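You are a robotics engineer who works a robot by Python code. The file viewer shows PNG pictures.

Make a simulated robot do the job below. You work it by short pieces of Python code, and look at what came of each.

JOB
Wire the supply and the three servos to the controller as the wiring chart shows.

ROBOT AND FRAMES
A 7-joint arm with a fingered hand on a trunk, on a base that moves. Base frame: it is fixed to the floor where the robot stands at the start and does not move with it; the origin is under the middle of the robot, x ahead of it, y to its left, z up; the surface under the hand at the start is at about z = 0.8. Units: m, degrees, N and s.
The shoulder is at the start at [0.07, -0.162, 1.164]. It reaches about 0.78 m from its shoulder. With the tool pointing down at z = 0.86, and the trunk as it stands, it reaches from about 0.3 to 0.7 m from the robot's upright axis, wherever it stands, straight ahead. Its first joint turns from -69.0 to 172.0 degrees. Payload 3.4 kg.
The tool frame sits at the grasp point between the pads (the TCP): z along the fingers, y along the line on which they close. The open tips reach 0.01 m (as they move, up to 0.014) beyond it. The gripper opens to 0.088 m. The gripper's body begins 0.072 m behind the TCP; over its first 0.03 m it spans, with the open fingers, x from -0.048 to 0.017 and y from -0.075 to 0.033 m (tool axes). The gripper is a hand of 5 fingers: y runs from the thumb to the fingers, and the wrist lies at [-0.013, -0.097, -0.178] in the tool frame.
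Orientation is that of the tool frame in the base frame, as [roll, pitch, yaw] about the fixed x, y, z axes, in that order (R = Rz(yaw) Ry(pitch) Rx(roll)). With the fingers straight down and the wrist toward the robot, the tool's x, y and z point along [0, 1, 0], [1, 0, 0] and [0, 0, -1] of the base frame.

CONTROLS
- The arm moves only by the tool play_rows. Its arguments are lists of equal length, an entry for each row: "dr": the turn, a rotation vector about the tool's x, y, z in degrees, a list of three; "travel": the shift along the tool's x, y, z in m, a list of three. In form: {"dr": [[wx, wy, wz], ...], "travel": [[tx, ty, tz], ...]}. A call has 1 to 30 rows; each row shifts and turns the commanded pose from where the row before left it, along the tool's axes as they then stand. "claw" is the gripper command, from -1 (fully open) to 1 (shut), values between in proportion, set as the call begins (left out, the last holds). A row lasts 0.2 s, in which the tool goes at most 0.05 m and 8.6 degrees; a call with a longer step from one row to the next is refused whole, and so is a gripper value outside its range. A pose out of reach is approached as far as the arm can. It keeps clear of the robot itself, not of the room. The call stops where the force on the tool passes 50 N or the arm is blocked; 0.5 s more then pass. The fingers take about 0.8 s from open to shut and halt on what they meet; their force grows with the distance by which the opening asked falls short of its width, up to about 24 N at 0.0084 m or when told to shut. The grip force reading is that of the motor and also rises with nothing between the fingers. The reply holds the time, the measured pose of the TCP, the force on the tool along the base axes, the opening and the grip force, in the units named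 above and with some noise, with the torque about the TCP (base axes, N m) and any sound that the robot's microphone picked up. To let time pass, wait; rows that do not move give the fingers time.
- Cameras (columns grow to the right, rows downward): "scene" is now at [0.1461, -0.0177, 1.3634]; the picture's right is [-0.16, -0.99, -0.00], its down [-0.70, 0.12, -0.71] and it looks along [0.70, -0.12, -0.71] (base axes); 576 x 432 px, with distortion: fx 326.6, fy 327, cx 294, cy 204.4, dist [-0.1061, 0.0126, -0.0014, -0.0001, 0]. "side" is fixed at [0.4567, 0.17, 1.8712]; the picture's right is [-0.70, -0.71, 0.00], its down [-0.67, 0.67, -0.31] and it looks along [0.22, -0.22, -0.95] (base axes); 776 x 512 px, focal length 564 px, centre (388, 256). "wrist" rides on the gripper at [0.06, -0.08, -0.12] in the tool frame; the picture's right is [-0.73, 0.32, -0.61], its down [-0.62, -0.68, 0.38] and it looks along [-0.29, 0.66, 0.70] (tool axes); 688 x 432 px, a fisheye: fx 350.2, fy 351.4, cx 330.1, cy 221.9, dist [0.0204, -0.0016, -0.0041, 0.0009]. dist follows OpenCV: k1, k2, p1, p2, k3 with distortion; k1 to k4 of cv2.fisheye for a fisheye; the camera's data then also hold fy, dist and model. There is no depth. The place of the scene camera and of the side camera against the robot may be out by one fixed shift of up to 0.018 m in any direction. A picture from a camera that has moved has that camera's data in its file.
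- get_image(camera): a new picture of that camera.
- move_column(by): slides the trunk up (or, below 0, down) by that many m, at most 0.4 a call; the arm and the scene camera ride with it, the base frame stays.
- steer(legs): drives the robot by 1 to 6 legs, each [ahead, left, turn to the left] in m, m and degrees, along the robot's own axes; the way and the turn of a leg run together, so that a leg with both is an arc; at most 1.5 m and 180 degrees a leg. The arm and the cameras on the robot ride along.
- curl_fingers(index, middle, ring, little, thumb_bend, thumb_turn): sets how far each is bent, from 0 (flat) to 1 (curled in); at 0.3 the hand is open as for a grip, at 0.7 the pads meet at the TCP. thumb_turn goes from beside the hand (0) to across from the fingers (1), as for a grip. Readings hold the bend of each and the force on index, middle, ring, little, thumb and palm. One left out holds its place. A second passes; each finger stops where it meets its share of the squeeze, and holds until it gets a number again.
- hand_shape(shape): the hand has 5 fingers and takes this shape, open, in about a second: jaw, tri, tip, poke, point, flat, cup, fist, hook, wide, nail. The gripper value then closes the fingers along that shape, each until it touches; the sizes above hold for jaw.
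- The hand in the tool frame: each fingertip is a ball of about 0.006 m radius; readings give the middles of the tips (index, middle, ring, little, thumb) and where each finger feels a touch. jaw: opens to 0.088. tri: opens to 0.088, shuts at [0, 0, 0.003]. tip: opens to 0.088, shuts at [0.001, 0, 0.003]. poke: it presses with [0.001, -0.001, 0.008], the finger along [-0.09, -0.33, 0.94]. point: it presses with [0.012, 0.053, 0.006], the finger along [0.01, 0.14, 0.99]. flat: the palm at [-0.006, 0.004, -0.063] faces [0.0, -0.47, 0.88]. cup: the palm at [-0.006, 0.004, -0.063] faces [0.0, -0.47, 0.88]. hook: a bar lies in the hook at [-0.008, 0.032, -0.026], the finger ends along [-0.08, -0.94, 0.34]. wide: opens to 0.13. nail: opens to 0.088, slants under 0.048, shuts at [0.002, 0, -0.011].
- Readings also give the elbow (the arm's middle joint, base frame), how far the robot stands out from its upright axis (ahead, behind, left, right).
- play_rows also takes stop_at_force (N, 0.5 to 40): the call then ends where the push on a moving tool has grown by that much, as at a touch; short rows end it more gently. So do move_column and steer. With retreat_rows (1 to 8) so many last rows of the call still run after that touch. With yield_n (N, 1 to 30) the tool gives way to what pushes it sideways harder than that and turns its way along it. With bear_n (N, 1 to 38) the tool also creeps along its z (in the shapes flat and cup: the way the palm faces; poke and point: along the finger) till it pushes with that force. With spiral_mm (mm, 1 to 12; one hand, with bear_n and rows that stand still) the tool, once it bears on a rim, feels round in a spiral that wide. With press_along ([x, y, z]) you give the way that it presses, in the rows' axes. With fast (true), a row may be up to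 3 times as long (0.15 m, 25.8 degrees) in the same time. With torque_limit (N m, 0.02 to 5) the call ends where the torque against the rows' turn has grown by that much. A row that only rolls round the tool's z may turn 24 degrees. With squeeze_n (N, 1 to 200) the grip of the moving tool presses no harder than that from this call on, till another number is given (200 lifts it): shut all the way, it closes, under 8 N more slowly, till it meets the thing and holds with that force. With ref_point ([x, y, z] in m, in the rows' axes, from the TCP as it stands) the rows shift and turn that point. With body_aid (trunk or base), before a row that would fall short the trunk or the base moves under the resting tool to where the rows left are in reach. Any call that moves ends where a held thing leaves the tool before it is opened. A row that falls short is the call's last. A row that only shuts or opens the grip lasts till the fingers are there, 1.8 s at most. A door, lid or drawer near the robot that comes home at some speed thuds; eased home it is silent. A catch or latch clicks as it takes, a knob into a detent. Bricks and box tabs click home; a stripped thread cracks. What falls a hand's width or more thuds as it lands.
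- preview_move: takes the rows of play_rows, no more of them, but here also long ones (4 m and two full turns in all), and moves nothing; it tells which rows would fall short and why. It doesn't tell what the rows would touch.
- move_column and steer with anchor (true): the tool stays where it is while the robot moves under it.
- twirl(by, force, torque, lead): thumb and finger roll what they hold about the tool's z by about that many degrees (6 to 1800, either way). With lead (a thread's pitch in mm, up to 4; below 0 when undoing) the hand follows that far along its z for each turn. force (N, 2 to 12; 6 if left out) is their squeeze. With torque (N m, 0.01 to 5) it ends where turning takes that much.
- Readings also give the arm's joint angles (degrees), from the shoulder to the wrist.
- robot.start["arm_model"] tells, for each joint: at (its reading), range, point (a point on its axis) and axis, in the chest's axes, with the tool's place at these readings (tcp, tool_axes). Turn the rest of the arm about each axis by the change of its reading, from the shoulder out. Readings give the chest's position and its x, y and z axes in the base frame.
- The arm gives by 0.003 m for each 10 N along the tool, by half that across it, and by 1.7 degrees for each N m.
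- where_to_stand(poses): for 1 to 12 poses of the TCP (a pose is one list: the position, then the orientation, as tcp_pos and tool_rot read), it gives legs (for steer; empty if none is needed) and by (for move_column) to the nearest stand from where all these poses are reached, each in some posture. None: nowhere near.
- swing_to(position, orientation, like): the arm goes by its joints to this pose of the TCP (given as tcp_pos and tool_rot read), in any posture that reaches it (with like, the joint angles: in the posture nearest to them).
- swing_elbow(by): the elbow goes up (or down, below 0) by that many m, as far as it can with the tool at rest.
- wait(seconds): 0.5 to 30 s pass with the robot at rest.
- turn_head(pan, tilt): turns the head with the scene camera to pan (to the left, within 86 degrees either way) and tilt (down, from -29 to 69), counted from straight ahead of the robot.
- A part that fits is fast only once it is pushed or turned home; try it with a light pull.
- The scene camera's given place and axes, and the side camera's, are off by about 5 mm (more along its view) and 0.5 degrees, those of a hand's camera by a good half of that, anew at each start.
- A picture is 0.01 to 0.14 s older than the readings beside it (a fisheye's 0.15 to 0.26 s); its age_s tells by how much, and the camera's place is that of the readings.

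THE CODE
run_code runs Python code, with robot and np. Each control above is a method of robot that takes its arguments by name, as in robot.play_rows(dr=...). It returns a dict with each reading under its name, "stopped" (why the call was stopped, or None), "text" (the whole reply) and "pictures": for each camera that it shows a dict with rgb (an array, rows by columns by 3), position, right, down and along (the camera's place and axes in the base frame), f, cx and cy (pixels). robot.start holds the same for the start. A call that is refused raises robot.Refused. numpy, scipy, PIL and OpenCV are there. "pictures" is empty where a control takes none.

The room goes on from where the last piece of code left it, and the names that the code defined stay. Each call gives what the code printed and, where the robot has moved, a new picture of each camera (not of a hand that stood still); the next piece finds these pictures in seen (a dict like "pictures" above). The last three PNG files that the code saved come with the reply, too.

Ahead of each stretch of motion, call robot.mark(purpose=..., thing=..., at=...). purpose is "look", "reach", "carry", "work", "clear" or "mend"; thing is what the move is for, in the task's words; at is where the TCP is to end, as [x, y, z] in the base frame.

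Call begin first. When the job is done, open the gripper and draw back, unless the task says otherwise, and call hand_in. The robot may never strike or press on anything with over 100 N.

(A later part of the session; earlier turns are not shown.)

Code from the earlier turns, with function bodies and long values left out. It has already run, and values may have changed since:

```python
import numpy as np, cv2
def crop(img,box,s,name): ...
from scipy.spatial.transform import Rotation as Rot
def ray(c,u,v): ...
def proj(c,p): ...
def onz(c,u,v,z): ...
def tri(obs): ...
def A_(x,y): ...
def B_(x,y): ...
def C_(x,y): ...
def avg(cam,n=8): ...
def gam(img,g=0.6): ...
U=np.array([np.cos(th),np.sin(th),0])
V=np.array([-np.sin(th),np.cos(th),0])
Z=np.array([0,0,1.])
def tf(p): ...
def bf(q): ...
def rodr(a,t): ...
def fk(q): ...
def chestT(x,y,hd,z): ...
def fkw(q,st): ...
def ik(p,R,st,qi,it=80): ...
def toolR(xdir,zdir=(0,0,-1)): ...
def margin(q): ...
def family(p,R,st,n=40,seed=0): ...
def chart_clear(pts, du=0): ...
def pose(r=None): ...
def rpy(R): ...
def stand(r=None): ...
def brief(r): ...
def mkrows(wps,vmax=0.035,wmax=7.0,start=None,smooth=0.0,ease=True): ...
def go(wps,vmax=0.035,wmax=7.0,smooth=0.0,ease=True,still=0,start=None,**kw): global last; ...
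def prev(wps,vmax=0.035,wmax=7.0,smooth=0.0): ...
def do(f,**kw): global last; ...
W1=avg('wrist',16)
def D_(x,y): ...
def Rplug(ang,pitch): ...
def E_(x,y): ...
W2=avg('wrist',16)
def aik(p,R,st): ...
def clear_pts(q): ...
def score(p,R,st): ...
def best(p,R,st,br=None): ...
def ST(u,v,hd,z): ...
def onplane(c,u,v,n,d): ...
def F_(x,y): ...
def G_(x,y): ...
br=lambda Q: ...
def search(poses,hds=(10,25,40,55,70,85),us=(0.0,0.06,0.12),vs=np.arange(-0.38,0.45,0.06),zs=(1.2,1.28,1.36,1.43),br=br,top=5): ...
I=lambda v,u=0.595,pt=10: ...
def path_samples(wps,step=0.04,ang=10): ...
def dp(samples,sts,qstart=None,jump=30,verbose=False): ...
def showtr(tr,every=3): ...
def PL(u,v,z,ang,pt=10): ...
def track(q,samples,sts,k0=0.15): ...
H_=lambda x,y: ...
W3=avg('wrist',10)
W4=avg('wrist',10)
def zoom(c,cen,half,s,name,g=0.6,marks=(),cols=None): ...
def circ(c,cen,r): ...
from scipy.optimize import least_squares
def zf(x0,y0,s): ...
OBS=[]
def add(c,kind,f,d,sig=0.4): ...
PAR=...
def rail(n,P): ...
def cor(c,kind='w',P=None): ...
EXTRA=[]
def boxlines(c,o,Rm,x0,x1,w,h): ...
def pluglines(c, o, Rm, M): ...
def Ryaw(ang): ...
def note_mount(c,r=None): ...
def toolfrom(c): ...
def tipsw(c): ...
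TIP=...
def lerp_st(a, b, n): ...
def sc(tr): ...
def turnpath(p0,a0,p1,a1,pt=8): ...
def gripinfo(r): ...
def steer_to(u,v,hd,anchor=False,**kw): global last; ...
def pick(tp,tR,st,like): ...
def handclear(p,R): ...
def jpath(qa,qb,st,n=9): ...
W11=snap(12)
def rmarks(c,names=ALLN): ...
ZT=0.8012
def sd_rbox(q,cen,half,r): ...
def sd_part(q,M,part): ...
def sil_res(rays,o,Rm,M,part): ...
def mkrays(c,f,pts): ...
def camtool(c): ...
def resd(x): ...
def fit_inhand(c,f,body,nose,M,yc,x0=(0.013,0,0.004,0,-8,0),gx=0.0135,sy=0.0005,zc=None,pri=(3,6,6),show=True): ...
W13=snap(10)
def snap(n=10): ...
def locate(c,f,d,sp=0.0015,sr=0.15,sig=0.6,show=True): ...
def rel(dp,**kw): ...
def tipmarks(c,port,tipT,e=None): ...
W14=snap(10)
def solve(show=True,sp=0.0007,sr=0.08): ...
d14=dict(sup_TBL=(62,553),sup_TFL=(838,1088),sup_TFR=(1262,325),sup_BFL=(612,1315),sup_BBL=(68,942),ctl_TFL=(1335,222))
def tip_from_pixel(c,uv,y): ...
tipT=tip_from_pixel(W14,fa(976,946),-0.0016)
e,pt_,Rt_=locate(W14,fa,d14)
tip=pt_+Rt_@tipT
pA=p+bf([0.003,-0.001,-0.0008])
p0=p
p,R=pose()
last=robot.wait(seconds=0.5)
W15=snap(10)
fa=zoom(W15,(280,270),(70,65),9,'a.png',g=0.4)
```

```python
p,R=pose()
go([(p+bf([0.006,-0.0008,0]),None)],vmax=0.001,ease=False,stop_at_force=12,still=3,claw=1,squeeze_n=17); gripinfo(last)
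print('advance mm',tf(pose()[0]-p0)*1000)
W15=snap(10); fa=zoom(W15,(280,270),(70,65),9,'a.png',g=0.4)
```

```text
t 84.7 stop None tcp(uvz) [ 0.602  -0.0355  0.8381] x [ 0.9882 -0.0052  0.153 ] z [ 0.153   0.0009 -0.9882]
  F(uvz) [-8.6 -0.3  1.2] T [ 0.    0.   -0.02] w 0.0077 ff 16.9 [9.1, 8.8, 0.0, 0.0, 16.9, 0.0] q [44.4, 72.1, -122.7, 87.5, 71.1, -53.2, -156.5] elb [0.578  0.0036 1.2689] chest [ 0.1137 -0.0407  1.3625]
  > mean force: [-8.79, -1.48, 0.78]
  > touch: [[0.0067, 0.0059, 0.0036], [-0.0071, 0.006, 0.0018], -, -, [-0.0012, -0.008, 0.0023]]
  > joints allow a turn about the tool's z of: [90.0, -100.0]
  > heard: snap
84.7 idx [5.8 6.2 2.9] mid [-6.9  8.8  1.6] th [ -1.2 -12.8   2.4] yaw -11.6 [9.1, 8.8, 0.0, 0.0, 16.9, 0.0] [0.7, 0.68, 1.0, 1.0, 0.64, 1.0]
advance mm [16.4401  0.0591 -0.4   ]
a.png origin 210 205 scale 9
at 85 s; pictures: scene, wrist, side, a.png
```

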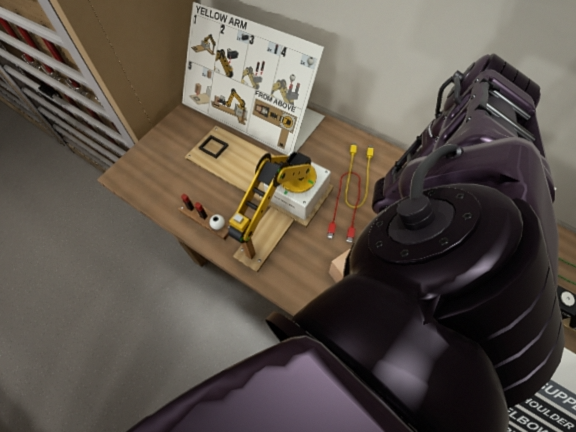

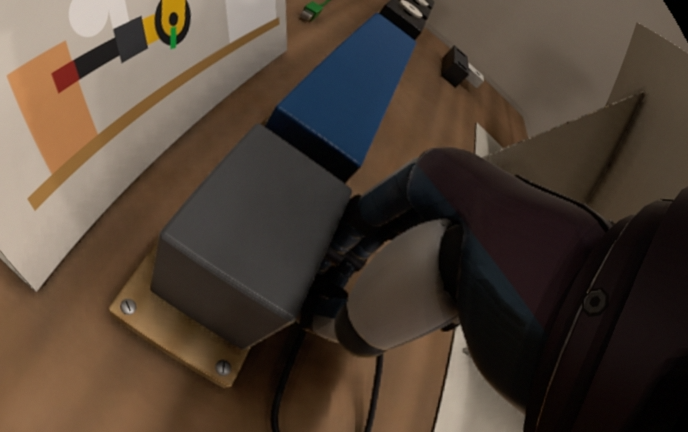

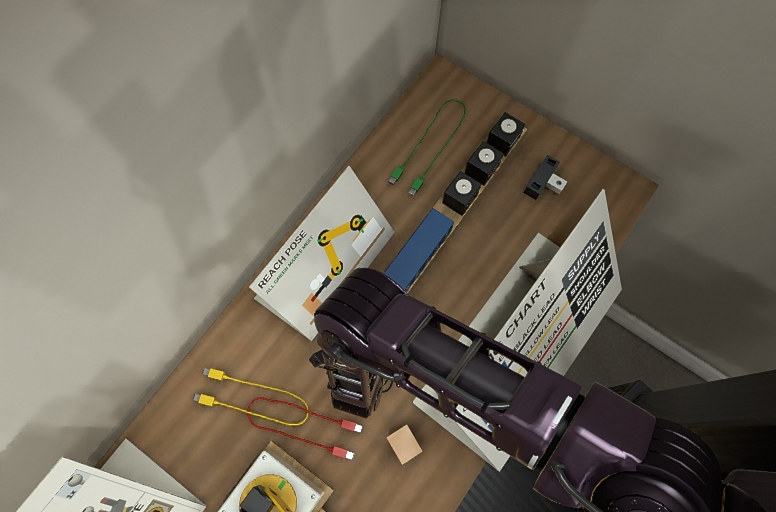

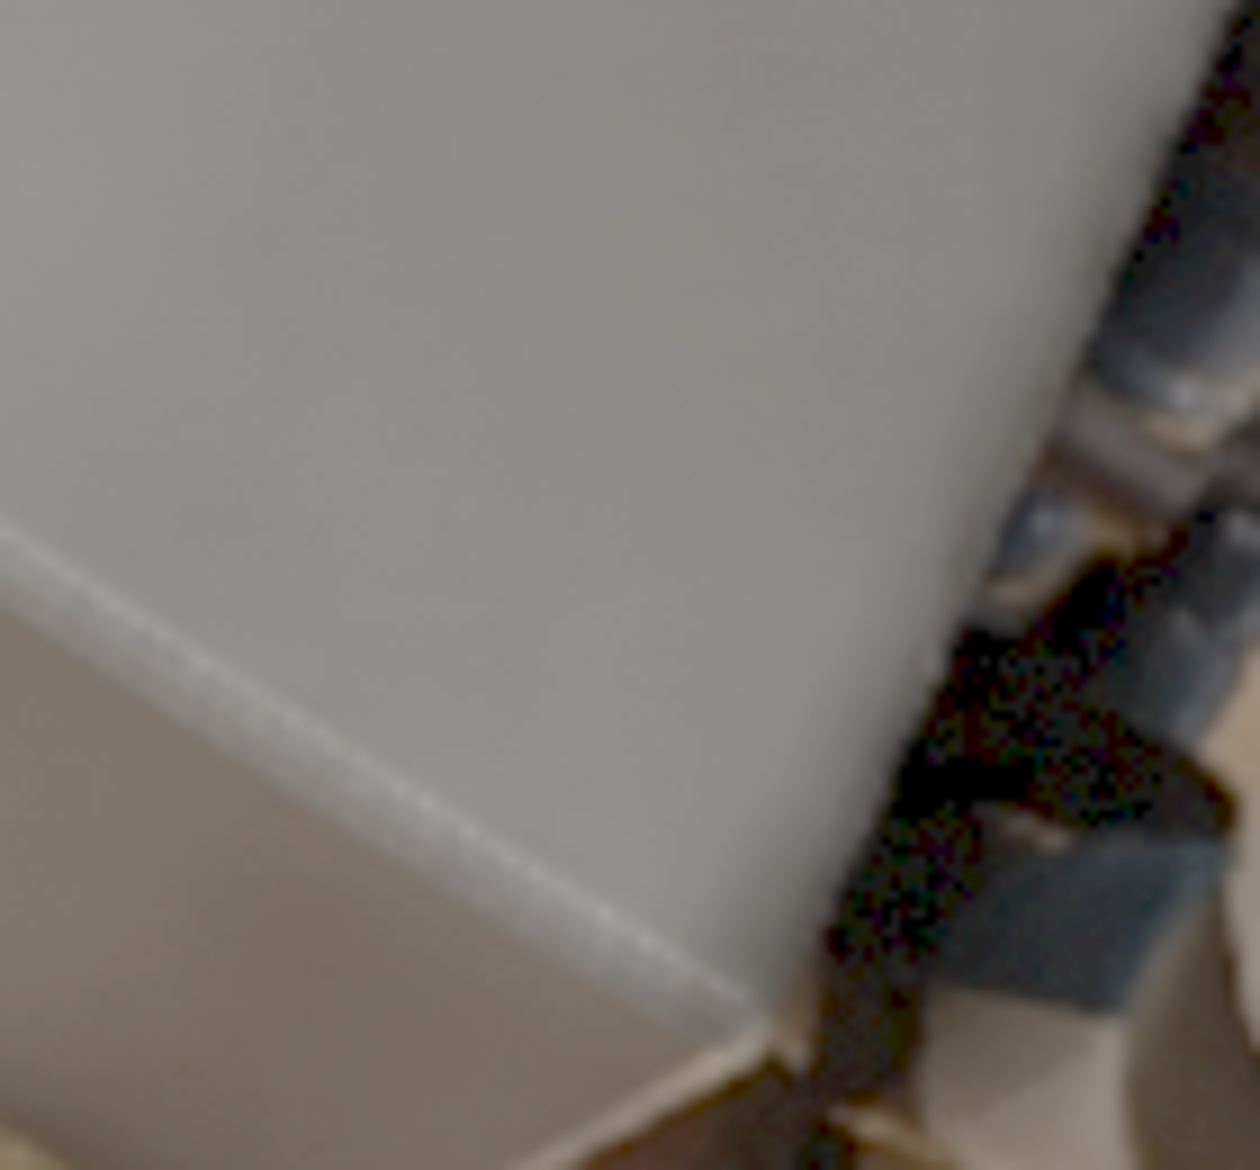

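```python
p,R=pose()
go([(p+0.002*U,None)],vmax=0.001,ease=False,still=2); print('advance mm',tf(pose()[0]-p0)*1000)
p,R=pose()
go([(p-0.0045*U,None)],vmax=0.0015,ease=False,still=3); print('advance mm',tf(pose()[0]-p0)*1000); gripinfo(last)
```

```text
t 85.6 stop None tcp(uvz) [ 0.6039 -0.038   0.8387] x [ 0.9885 -0.0017  0.1513] z [ 0.1513 -0.0003 -0.9885]
  F(uvz) [-12.9   2.1   2.6] T [-0.06  0.02  0.03] w 0.007 ff 16.6 [10.2, 8.5, 0.0, 0.0, 17.0, 0.0] q [44.4, 72.1, -122.6, 87.0, 71.5, -53.0, -157.3] elb [ 0.58   -0.0015  1.2666] chest [ 0.1116 -0.0402  1.3629]
  > mean force: [-12.25, -1.21, 2.31]
  > touch: [[0.0061, 0.0056, 0.0043], [-0.0091, 0.0058, 0.0029], -, -, [-0.0008, -0.0077, 0.002]]
  > joints allow a turn about the tool's z of: [90.0, -100.0]
advance mm [18.341  -2.4936  0.2   ]
t 86.9 stop None tcp(uvz) [ 0.6032 -0.0365  0.8373] x [ 0.988  -0.0034  0.1547] z [ 0.1547 -0.0005 -0.988 ]
  F(uvz) [-3.7  0.2  4.5] T [-0.05  0.01  0.07] w 0.0066 ff 16.8 [7.5, 8.5, 0.1, 0.0, 16.3, 0.0] q [44.3, 72.1, -122.6, 87.7, 70.6, -53.4, -156.1] elb [0.5809 0.0037 1.2679] chest [ 0.1135 -0.0411  1.363 ]
  > mean force: [-4.37, 0.0, 4.35]
  > touch: [[0.0061, 0.0055, 0.0035], [-0.0087, 0.0058, 0.0022], -, -, [-0.0003, -0.0079, 0.0027]]
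  > joints allow a turn about the tool's z of: [90.0, -100.0]
advance mm [17.5885 -0.9465 -1.2   ]
86.9 idx [5.8 7.3 3.3] mid [-8.3  8.5  2.4] th [ -1.2 -12.8   2.4] yaw -4.9 [7.5, 8.5, 0.1, 0.0, 16.3, 0.0] [0.69, 0.68, 1.0, 1.0, 0.64, 1.0]
at 87 s; pictures: scene, wrist, side
```

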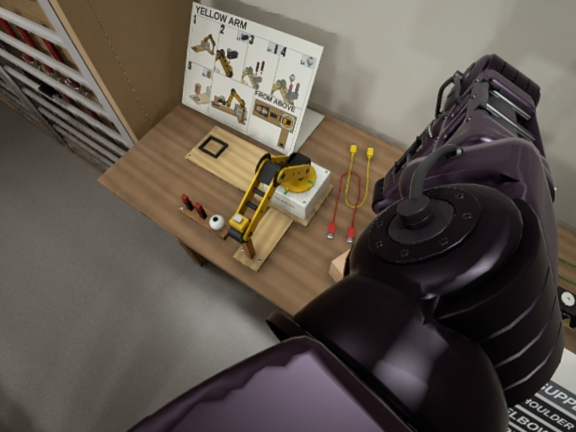

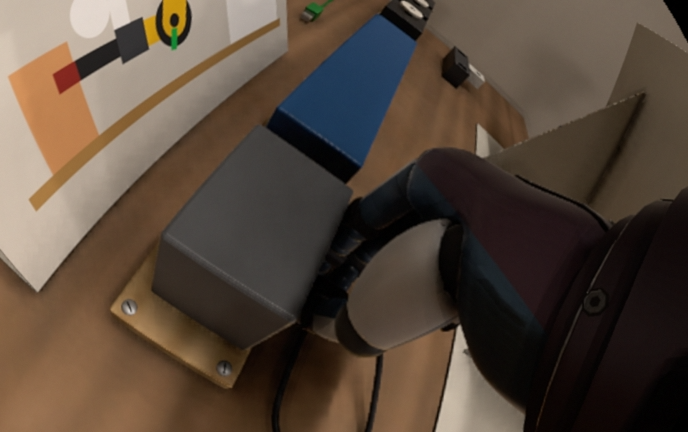

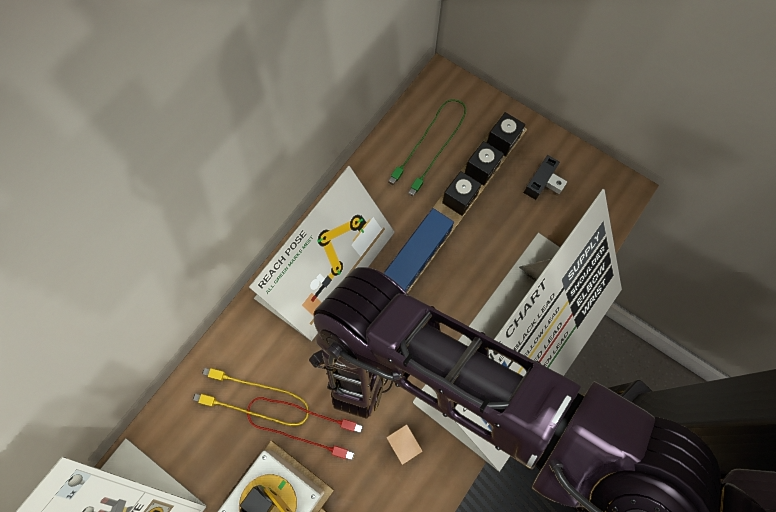

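```python
p,R=pose()
go([(p+bf([-0.0035,0,0.0012]),None)],vmax=0.0015,ease=False,still=3); print('advance mm',tf(pose()[0]-p0)*1000)
robot.mark(purpose='clear',thing='black lead, first plug',at=bf([0.565,-0.08,0.88]).tolist())
last=robot.play_rows(dr=[[0,0,0]],travel=[[0,0,0]],claw=0.3)
p,R=pose()
go([(p+bf([-0.008,0,0.025]),None),PL(0.555,-0.075,0.88,0,9)],vmax=0.02,smooth=0.5,still=2)
W16=snap(10); crop(gam(W16['rgb'],0.55),(40,100,440,432),3.4,'a.png')
```

```text
t 88.2 stop None tcp(uvz) [ 0.6001 -0.0363  0.8372] x [ 0.9877 -0.0034  0.1564] z [ 0.1564 -0.0005 -0.9877]
  F(uvz) [ 2.9  0.7 -0.7] T [0.01 0.01 0.07] w 0.006 ff 17.3 [6.7, 8.2, 0.0, 0.0, 16.1, 0.0] q [44.5, 72.2, -122.5, 88.8, 69.9, -53.9, -154.9] elb [0.5829 0.0003 1.2678] chest [ 0.1157 -0.0414  1.3619]
  > mean force: [1.45, 1.6, -0.62]
  > touch: [[0.0067, 0.0053, 0.0026], [-0.0057, 0.0049, 0.0034], -, -, [0.0012, -0.0095, 0.0015]]
  > joints allow a turn about the tool's z of: [90.0, -100.0]
advance mm [14.4818 -0.7253 -1.3   ]
t 91.5 stop None tcp(uvz) [ 0.5545 -0.0755  0.8797] x [0.988  0.0034 0.1547] z [ 0.1547 -0.0012 -0.988 ]
  F(uvz) [1.1 0.4 0.9] T [-0.04 -0.01  0.  ] w 0.031 ff 0.0 [0.1, 0.1, 0.1, 0.1, 0.0, 0.1] q [43.8, 80.9, -123.5, 107.9, 57.0, -58.4, -141.8] elb [ 0.5858 -0.0343  1.2981] chest [ 0.1151 -0.0418  1.3619]
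  > mean force: [-0.04, -0.05, -0.01]
  > joints allow a turn about the tool's z of: [90.0, -60.0]
at 92 s; pictures: scene, wrist, side, a.png
```

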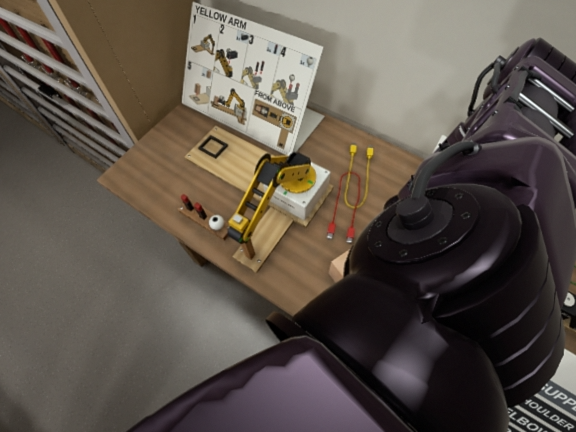

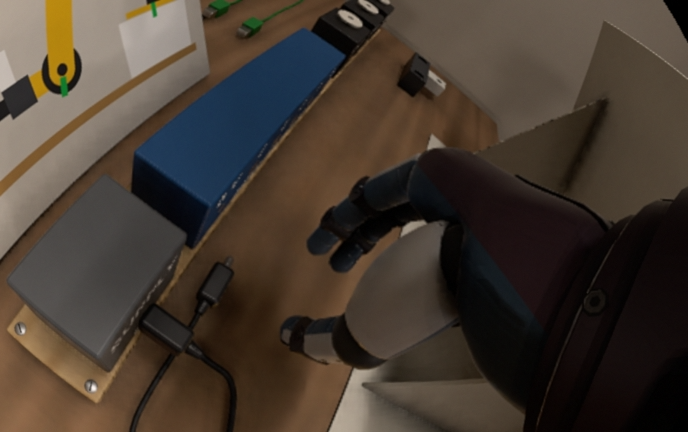

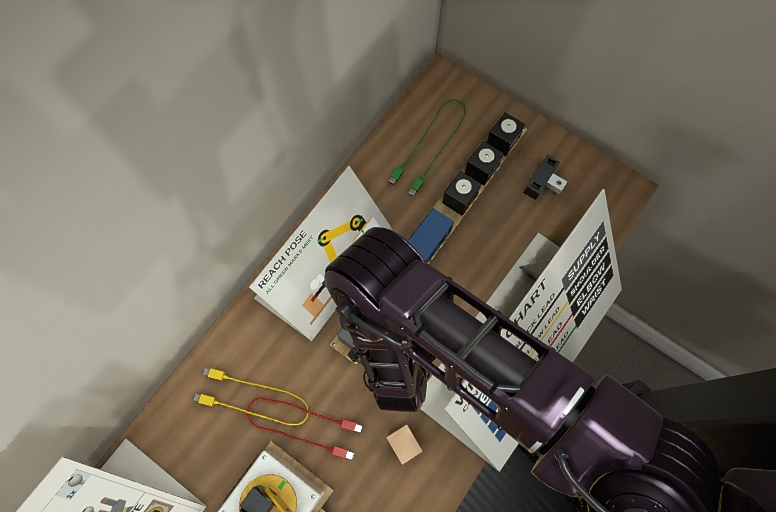

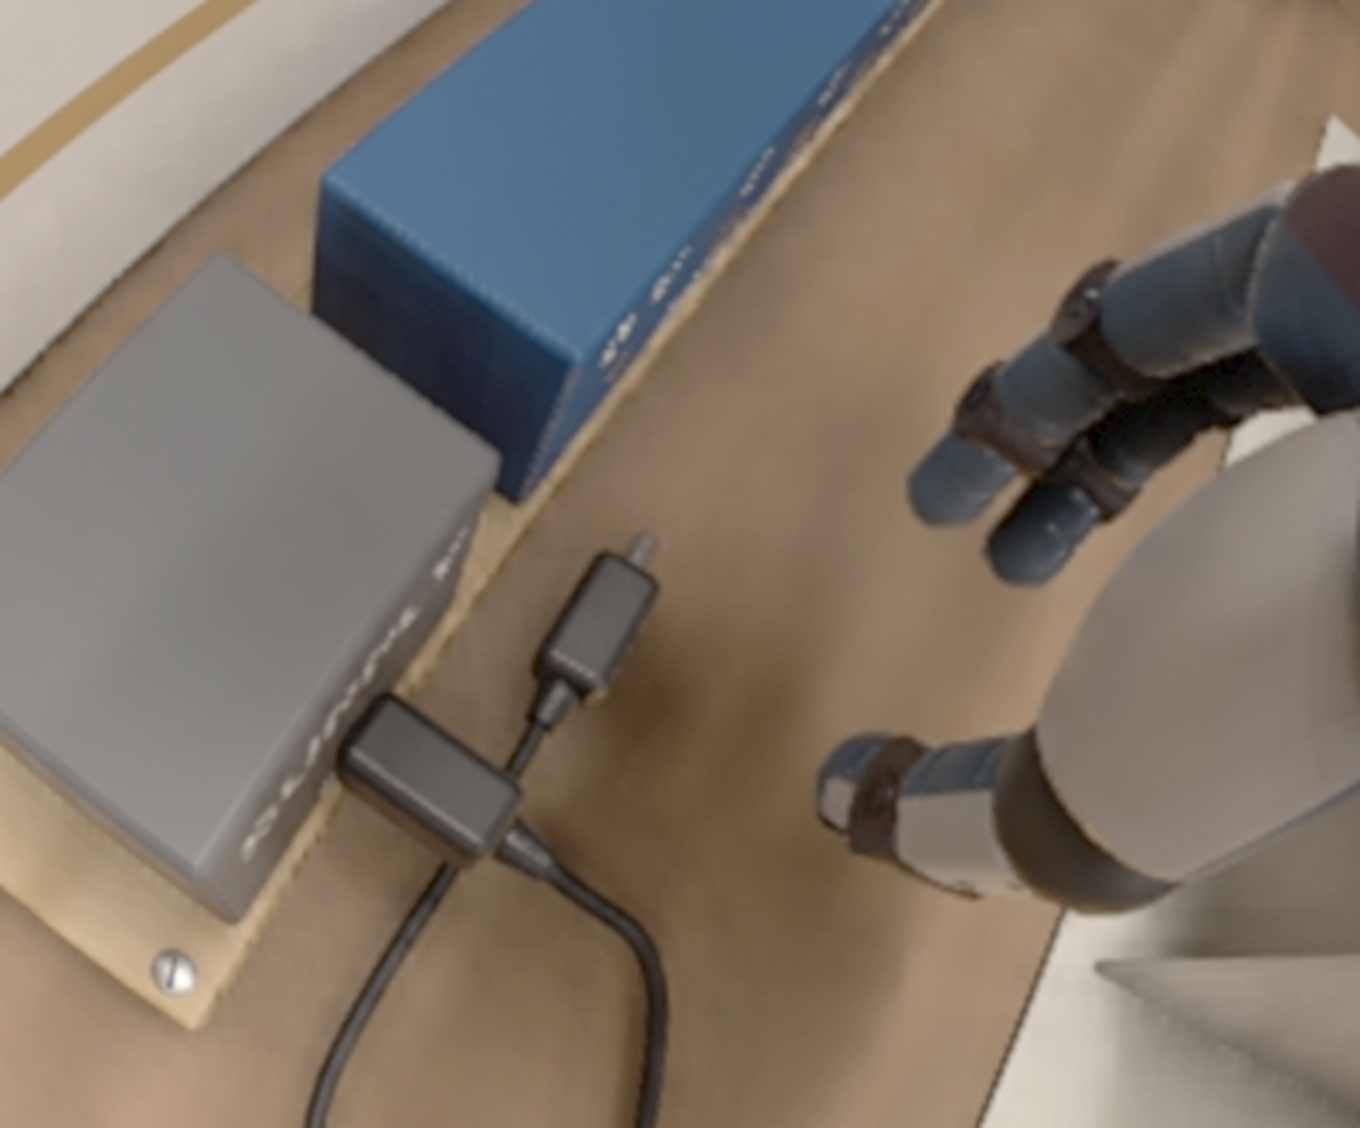

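```python
f=zf(40,100,3.4)
e,pt_,Rt_=locate(W16,f,dict(sup_TBR=(222,250),sup_TFR=(505,457),sup_TFL=(197,876),sup_BFL=(236,925),ctl_TBL=(323,176),ctl_TFL=(579,362),ctl_BFL=(517,507)))
n2=onz(e,*f(648,533),ZT+0.006); r2=onz(e,*f(540,722),ZT+0.006); d=(n2-r2)/np.linalg.norm(n2-r2)
print(tf(n2),tf(r2),np.degrees(np.arctan2(d@V,d@U)),np.linalg.norm(n2-r2))
print('seated plug relief end',tf(onz(e,*f(552,873),PAR['zps'])))
ctr=n2-d*(0.0096+0.014); print('press at',tf(ctr),last['fingertips'],tf(pt_),tf(pose()[0]))
```

```text
camera shift uvz mm [-0.09  0.7  -1.74] turn [-0.03  0.03  0.1 ] res px [ 0.  -0.5 -1.5 -0.4  0.7  0.3 -0.1 -0.1 -0.4  0.4  0.   0.6  1.  -0.4]
[ 0.5934 -0.103   0.8072] [ 0.5915 -0.0611  0.8072] -87.42165931017381 0.04196098041435119
seated plug relief end [ 0.5792 -0.0345  0.8327]
press at [ 0.5923 -0.0794  0.8072] [[0.0072, 0.0211, 0.0038], [-0.007, 0.0228, 0.0028], [-0.021, -0.0062, -0.0476], [-0.0304, -0.0077, -0.0527], [0.0004, -0.0211, 0.0031]] [ 0.5552 -0.0751  0.8792] [ 0.5545 -0.0755  0.8797]
at 92 s; pictures: none, as the robot has not moved
```

```python
Rd=Rplug(0,9); thumb=np.array([0.0004,-0.0211,0.0031])
off=pose()[0]-pt_
tgt=bf([0.5945,-0.080,ZT+0.0122+0.006])-Rd@thumb+off
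robot.mark(purpose='reach',thing='black lead, second plug',at=tgt.tolist())
go([(tgt+bf([-0.008,0,0.025]),Rd),(tgt+0.005*Z,Rd)],vmax=0.02,smooth=0.5,still=1)
p,R=pose()
go([(p-0.009*Z,None)],vmax=0.002,ease=False,stop_at_force=2)
W17=snap(4); fa=zoom(W17,(280,300),(70,65),9,'a.png',g=0.45)
```

```text
t 93.1 stop None tcp(uvz) [ 0.5921 -0.1009  0.8277] x [0.988  0.0034 0.1547] z [ 0.1547 -0.0012 -0.988 ]
  F(uvz) [0.1 0.9 0.8] T [-0.02 -0.01  0.01] w 0.031 ff 0.1 [0.1, 0.0, 0.0, 0.0, 0.0, 0.0] q [36.5, 73.4, -125.1, 89.3, 62.9, -45.0, -148.7] elb [ 0.5768 -0.0189  1.2597] chest [ 0.1148 -0.0409  1.3615]
  > joints allow a turn about the tool's z of: [270.0, -130.0]
t 94.5 stop stopped in row 4: the force on the tool changed by as much as was asked; the commanded pose now lies on the row's line, as far along as the tool got tcp(uvz) [ 0.593  -0.1018  0.8254] x [0.988  0.0034 0.1547] z [ 0.1547  0.0005 -0.988 ]
  F(uvz) [ 0.6 -0.4  0.4] T [ 0.04 -0.01 -0.01] w 0.0308 ff 0.0 [0.0, 0.1, 0.0, 0.1, 0.1, 0.0] q [36.0, 72.7, -125.0, 88.3, 63.3, -44.3, -148.8] elb [ 0.5772 -0.0155  1.2603] chest [ 0.1148 -0.0409  1.3615]
  > joints allow a turn about the tool's z of: [270.0, -130.0]
  > stopped in row 4: the force on the tool changed by as much as was asked; the commanded pose now lies on the row's line, as far along as the tool got
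a.png origin 210 235 scale 9
at 94 s; pictures: scene, wrist, side, a.png
```

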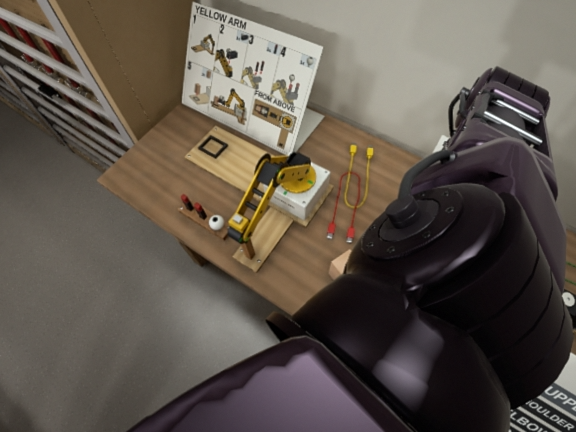

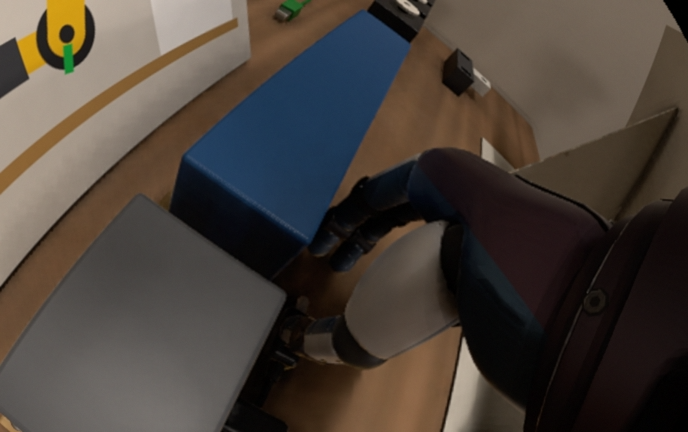

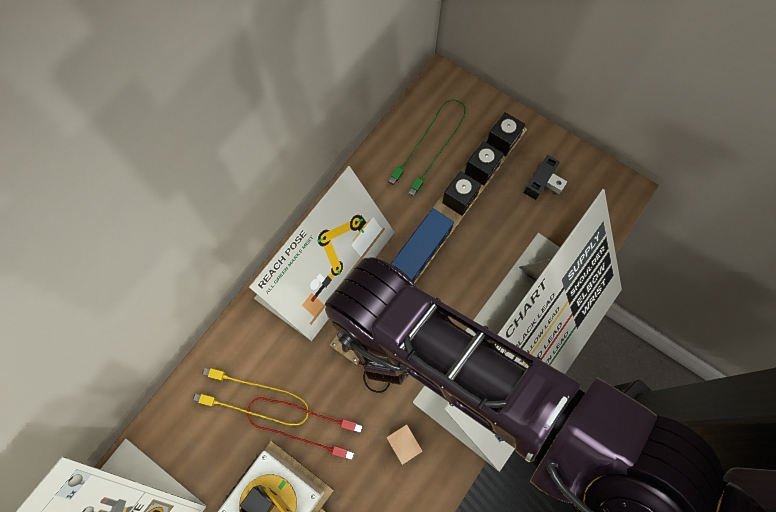

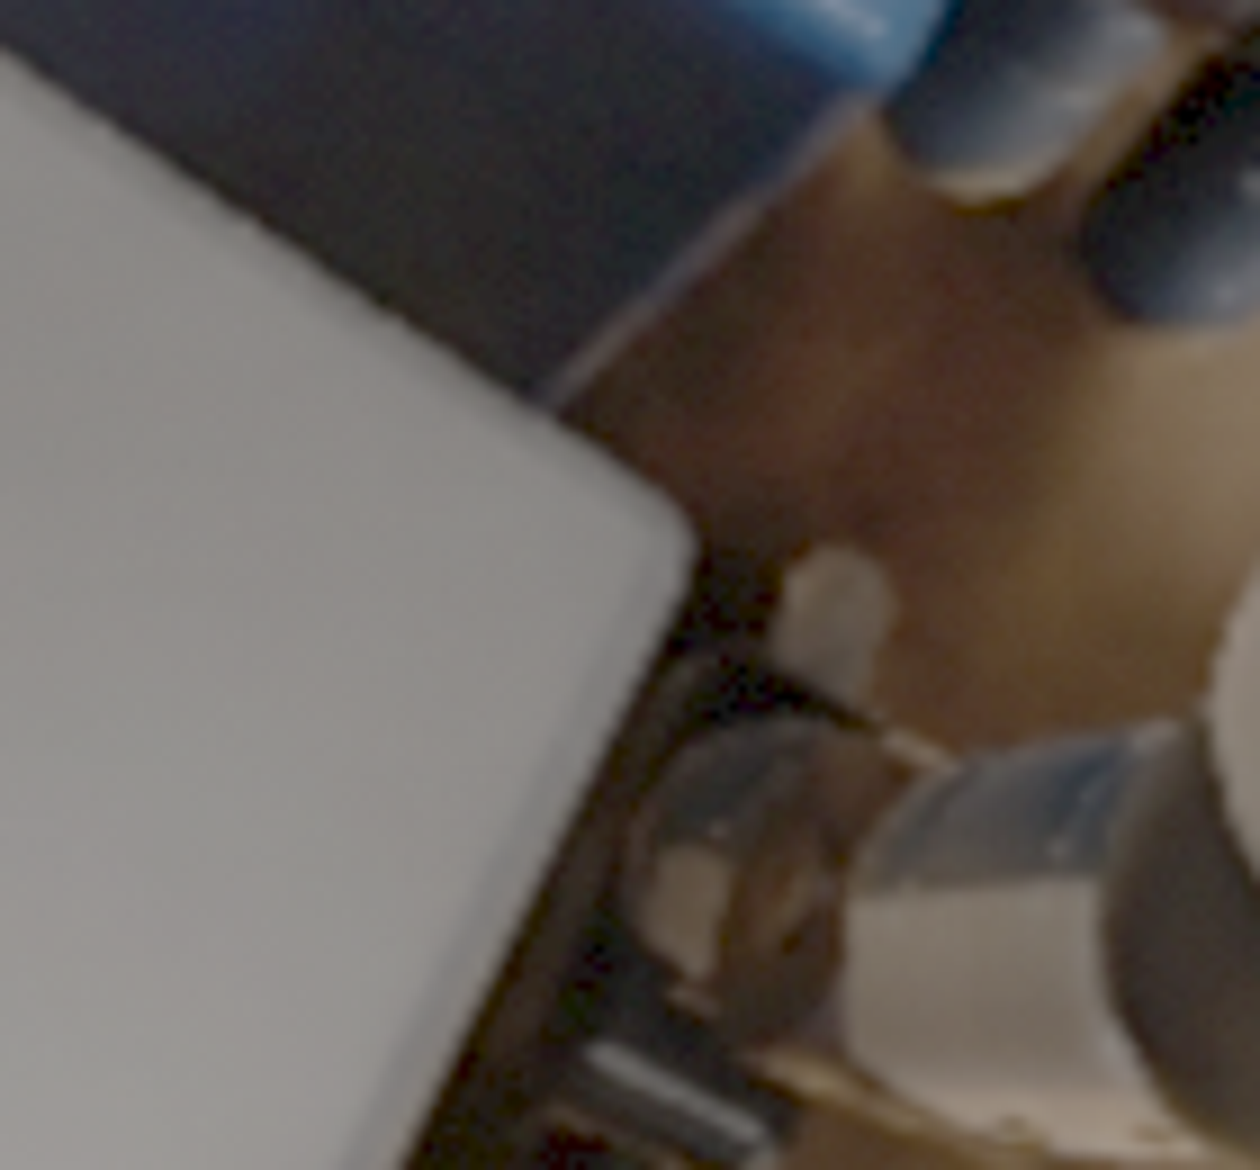

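```python
p,R=pose()
go([(p-0.0042*Z,None)],vmax=0.0025,ease=False,still=1)
```

```text
t 95.3 stop None tcp(uvz) [ 0.5921 -0.1033  0.8239] x [0.9863 0.0034 0.165 ] z [ 0.165   0.0041 -0.9863]
  F(uvz) [-0.4  1.1 14.6] T [0.36 0.04 0.01] w 0.0321 ff 0.0 [0.0, 0.0, 0.0, 0.1, 13.9, 0.0] q [35.5, 72.4, -124.9, 87.8, 63.0, -43.9, -148.3] elb [ 0.5765 -0.0133  1.2561] chest [ 0.1133 -0.0407  1.3616]
  > touch: [-, -, -, -, [-0.0044, -0.025, 0.0099]]
  > joints allow a turn about the tool's z of: [50.0, -130.0]
at 95 s; pictures: scene, wrist, side
```

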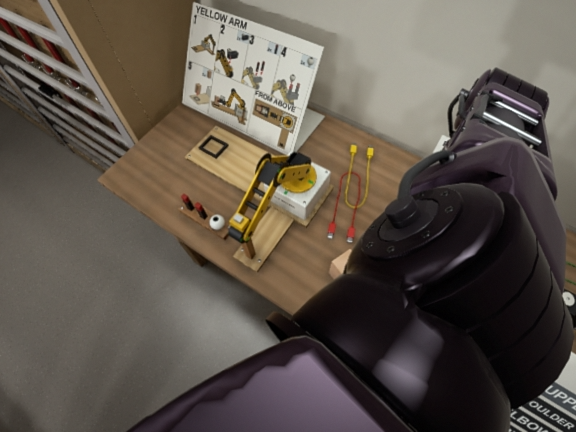

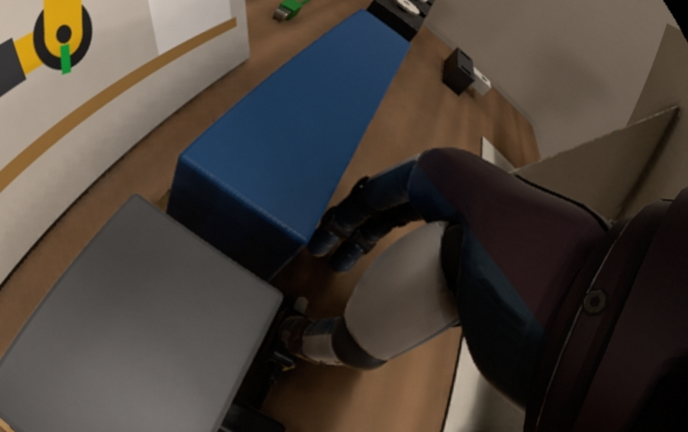

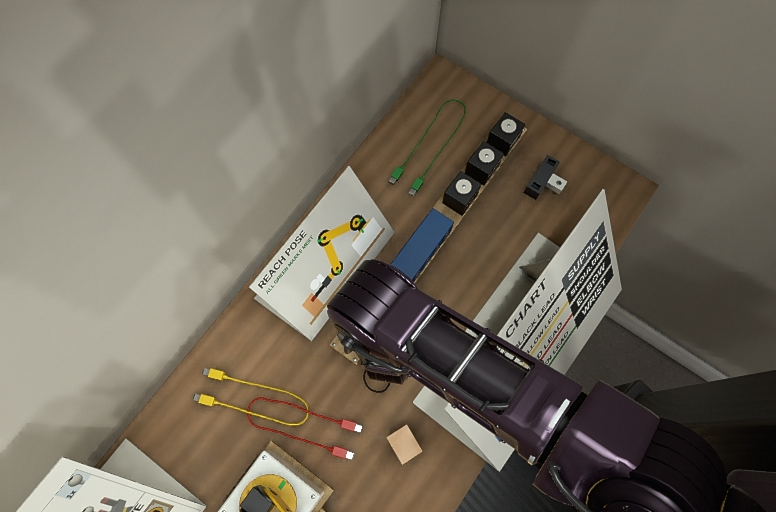

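```python
p,R=pose()
robot.mark(purpose='work',thing='black lead, second plug: slide it clear of the rail',at=(p+bf([-0.055,-0.012,0.002])).tolist())
go([(p+0.0031*Z,None)],vmax=0.004,ease=False,still=1)
p,R=pose()
go([(p+bf([-0.055,-0.012,0]),None)],vmax=0.006,bear_n=3,press_along=(R.T@(-Z)).tolist(),still=1)
W17=snap(4); fa=zoom(W17,(260,300),(110,100),6,'a.png',g=0.45)
```

```text
t 95.7 stop None tcp(uvz) [ 0.5925 -0.103   0.8242] x [0.9868 0.0034 0.1616] z [ 0.1616  0.0006 -0.9869]
  F(uvz) [-1.   0.5  2.2] T [ 0.06  0.02 -0.01] w 0.0311 ff 0.1 [0.1, 0.0, 0.0, 0.0, 2.5, 0.0] q [35.7, 72.6, -124.9, 88.2, 62.9, -44.3, -148.3] elb [ 0.5768 -0.0175  1.2564] chest [ 0.1154 -0.0415  1.3623]
  > touch: [-, -, -, -, [-0.0044, -0.0239, 0.0092]]
  > joints allow a turn about the tool's z of: [50.0, -130.0]
t 98.3 stop None tcp(uvz) [ 0.5384 -0.1153  0.8166] x [0.9868 0.0034 0.1616] z [ 0.1616 -0.0012 -0.9869]
  F(uvz) [-0.8 -0.8 -0.7] T [-0.   -0.01  0.02] w 0.0299 ff 0.0 [0.0, 0.0, 0.1, 0.0, 0.0, 0.0] q [31.8, 69.5, -124.5, 95.7, 53.0, -47.4, -133.1] elb [ 0.5696 -0.014   1.2443] chest [ 0.1157 -0.0416  1.3624]
  > joints allow a turn about the tool's z of: [70.0, -70.0]
a.png origin 150 200 scale 6
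at 98 s; pictures: scene, wrist, side, a.png
```

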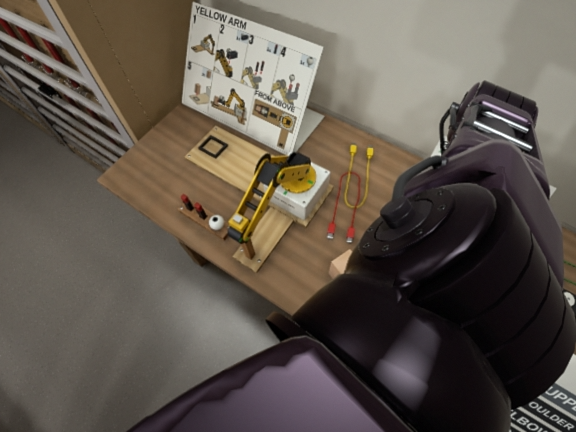

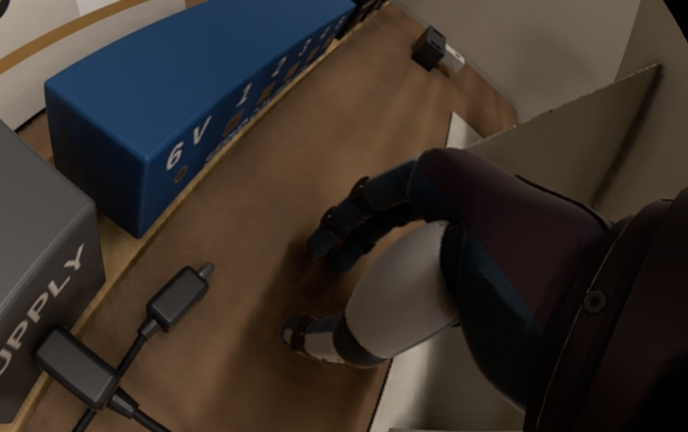

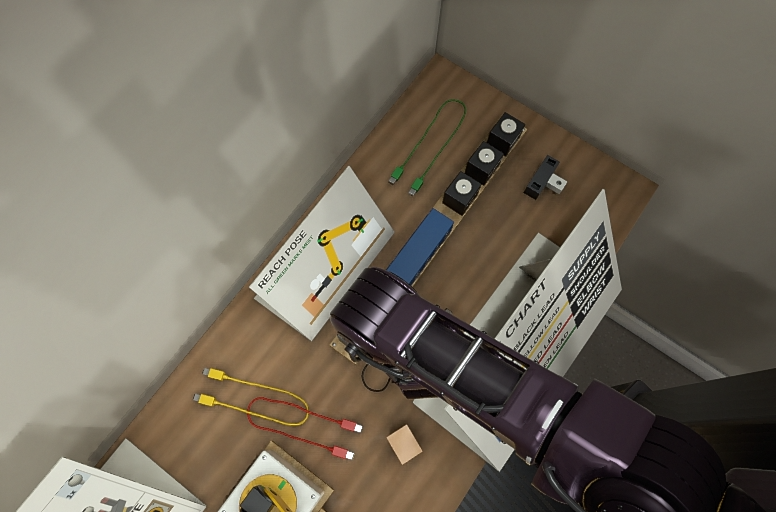

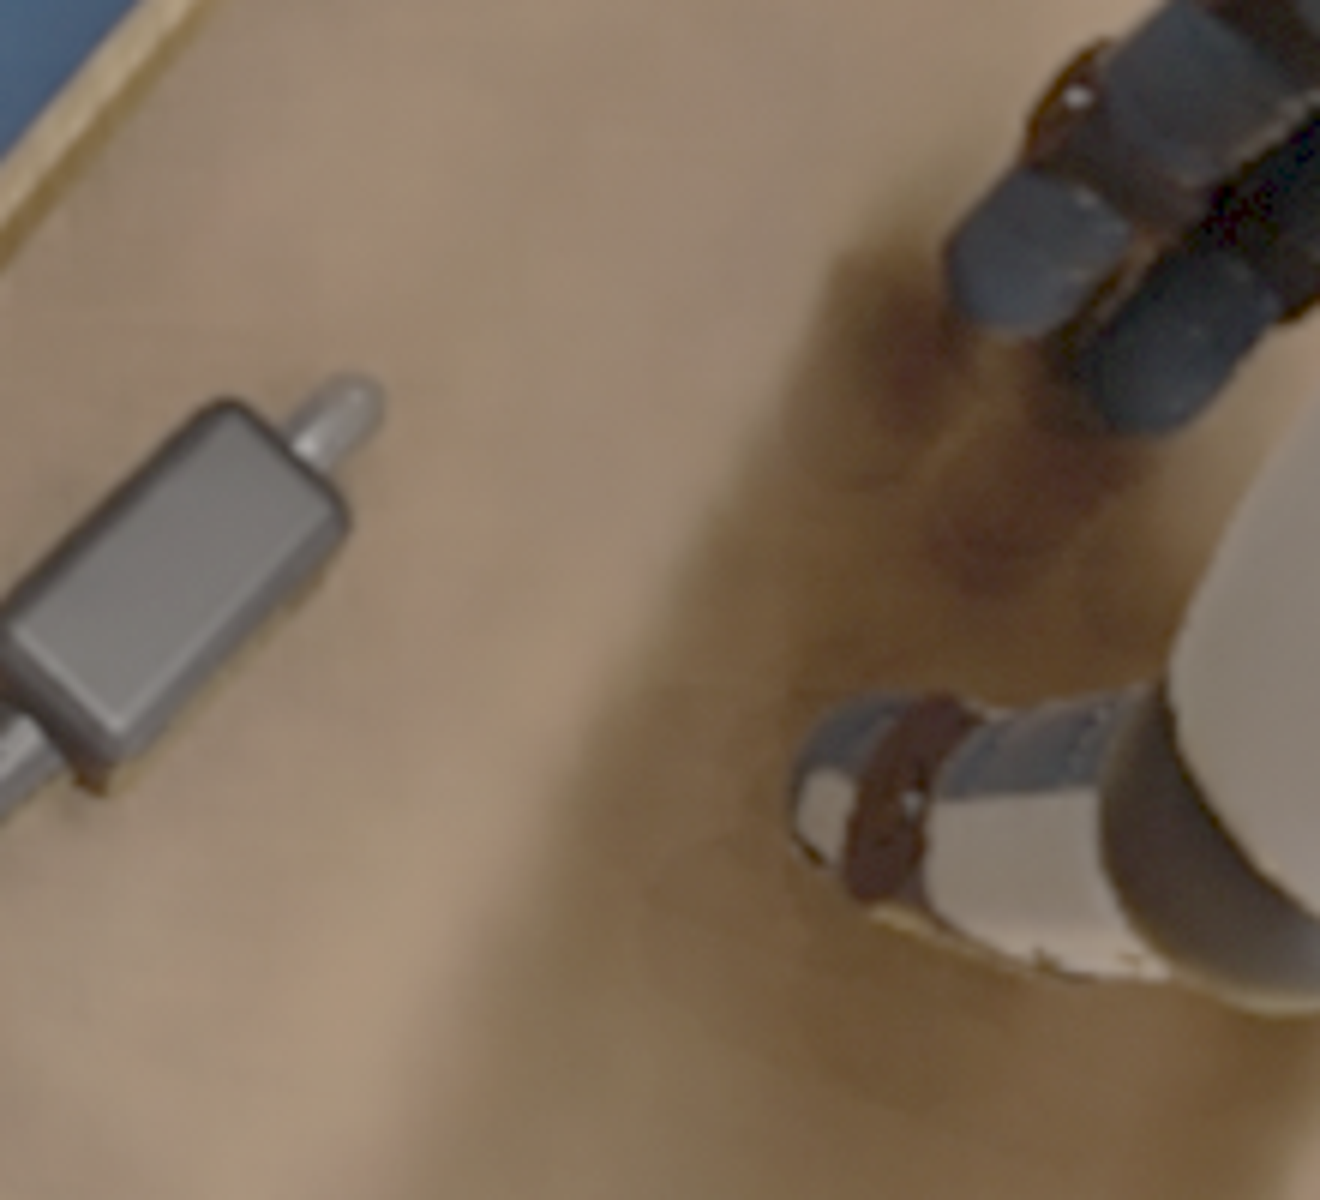

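```python
last=robot.wait(seconds=0.5)
W17=snap(14)
fa=zoom(W17,(125,255),(125,130),5,'a.png',g=0.45,marks=rmarks(W17))
fb=zoom(W17,(260,105),(115,105),6,'b.png',g=0.45,marks=rmarks(W17))
```

```text
a.png origin 0 125 scale 5
b.png origin 145 0 scale 6
at 99 s; pictures: scene, wrist, side, a.png, b.png
```

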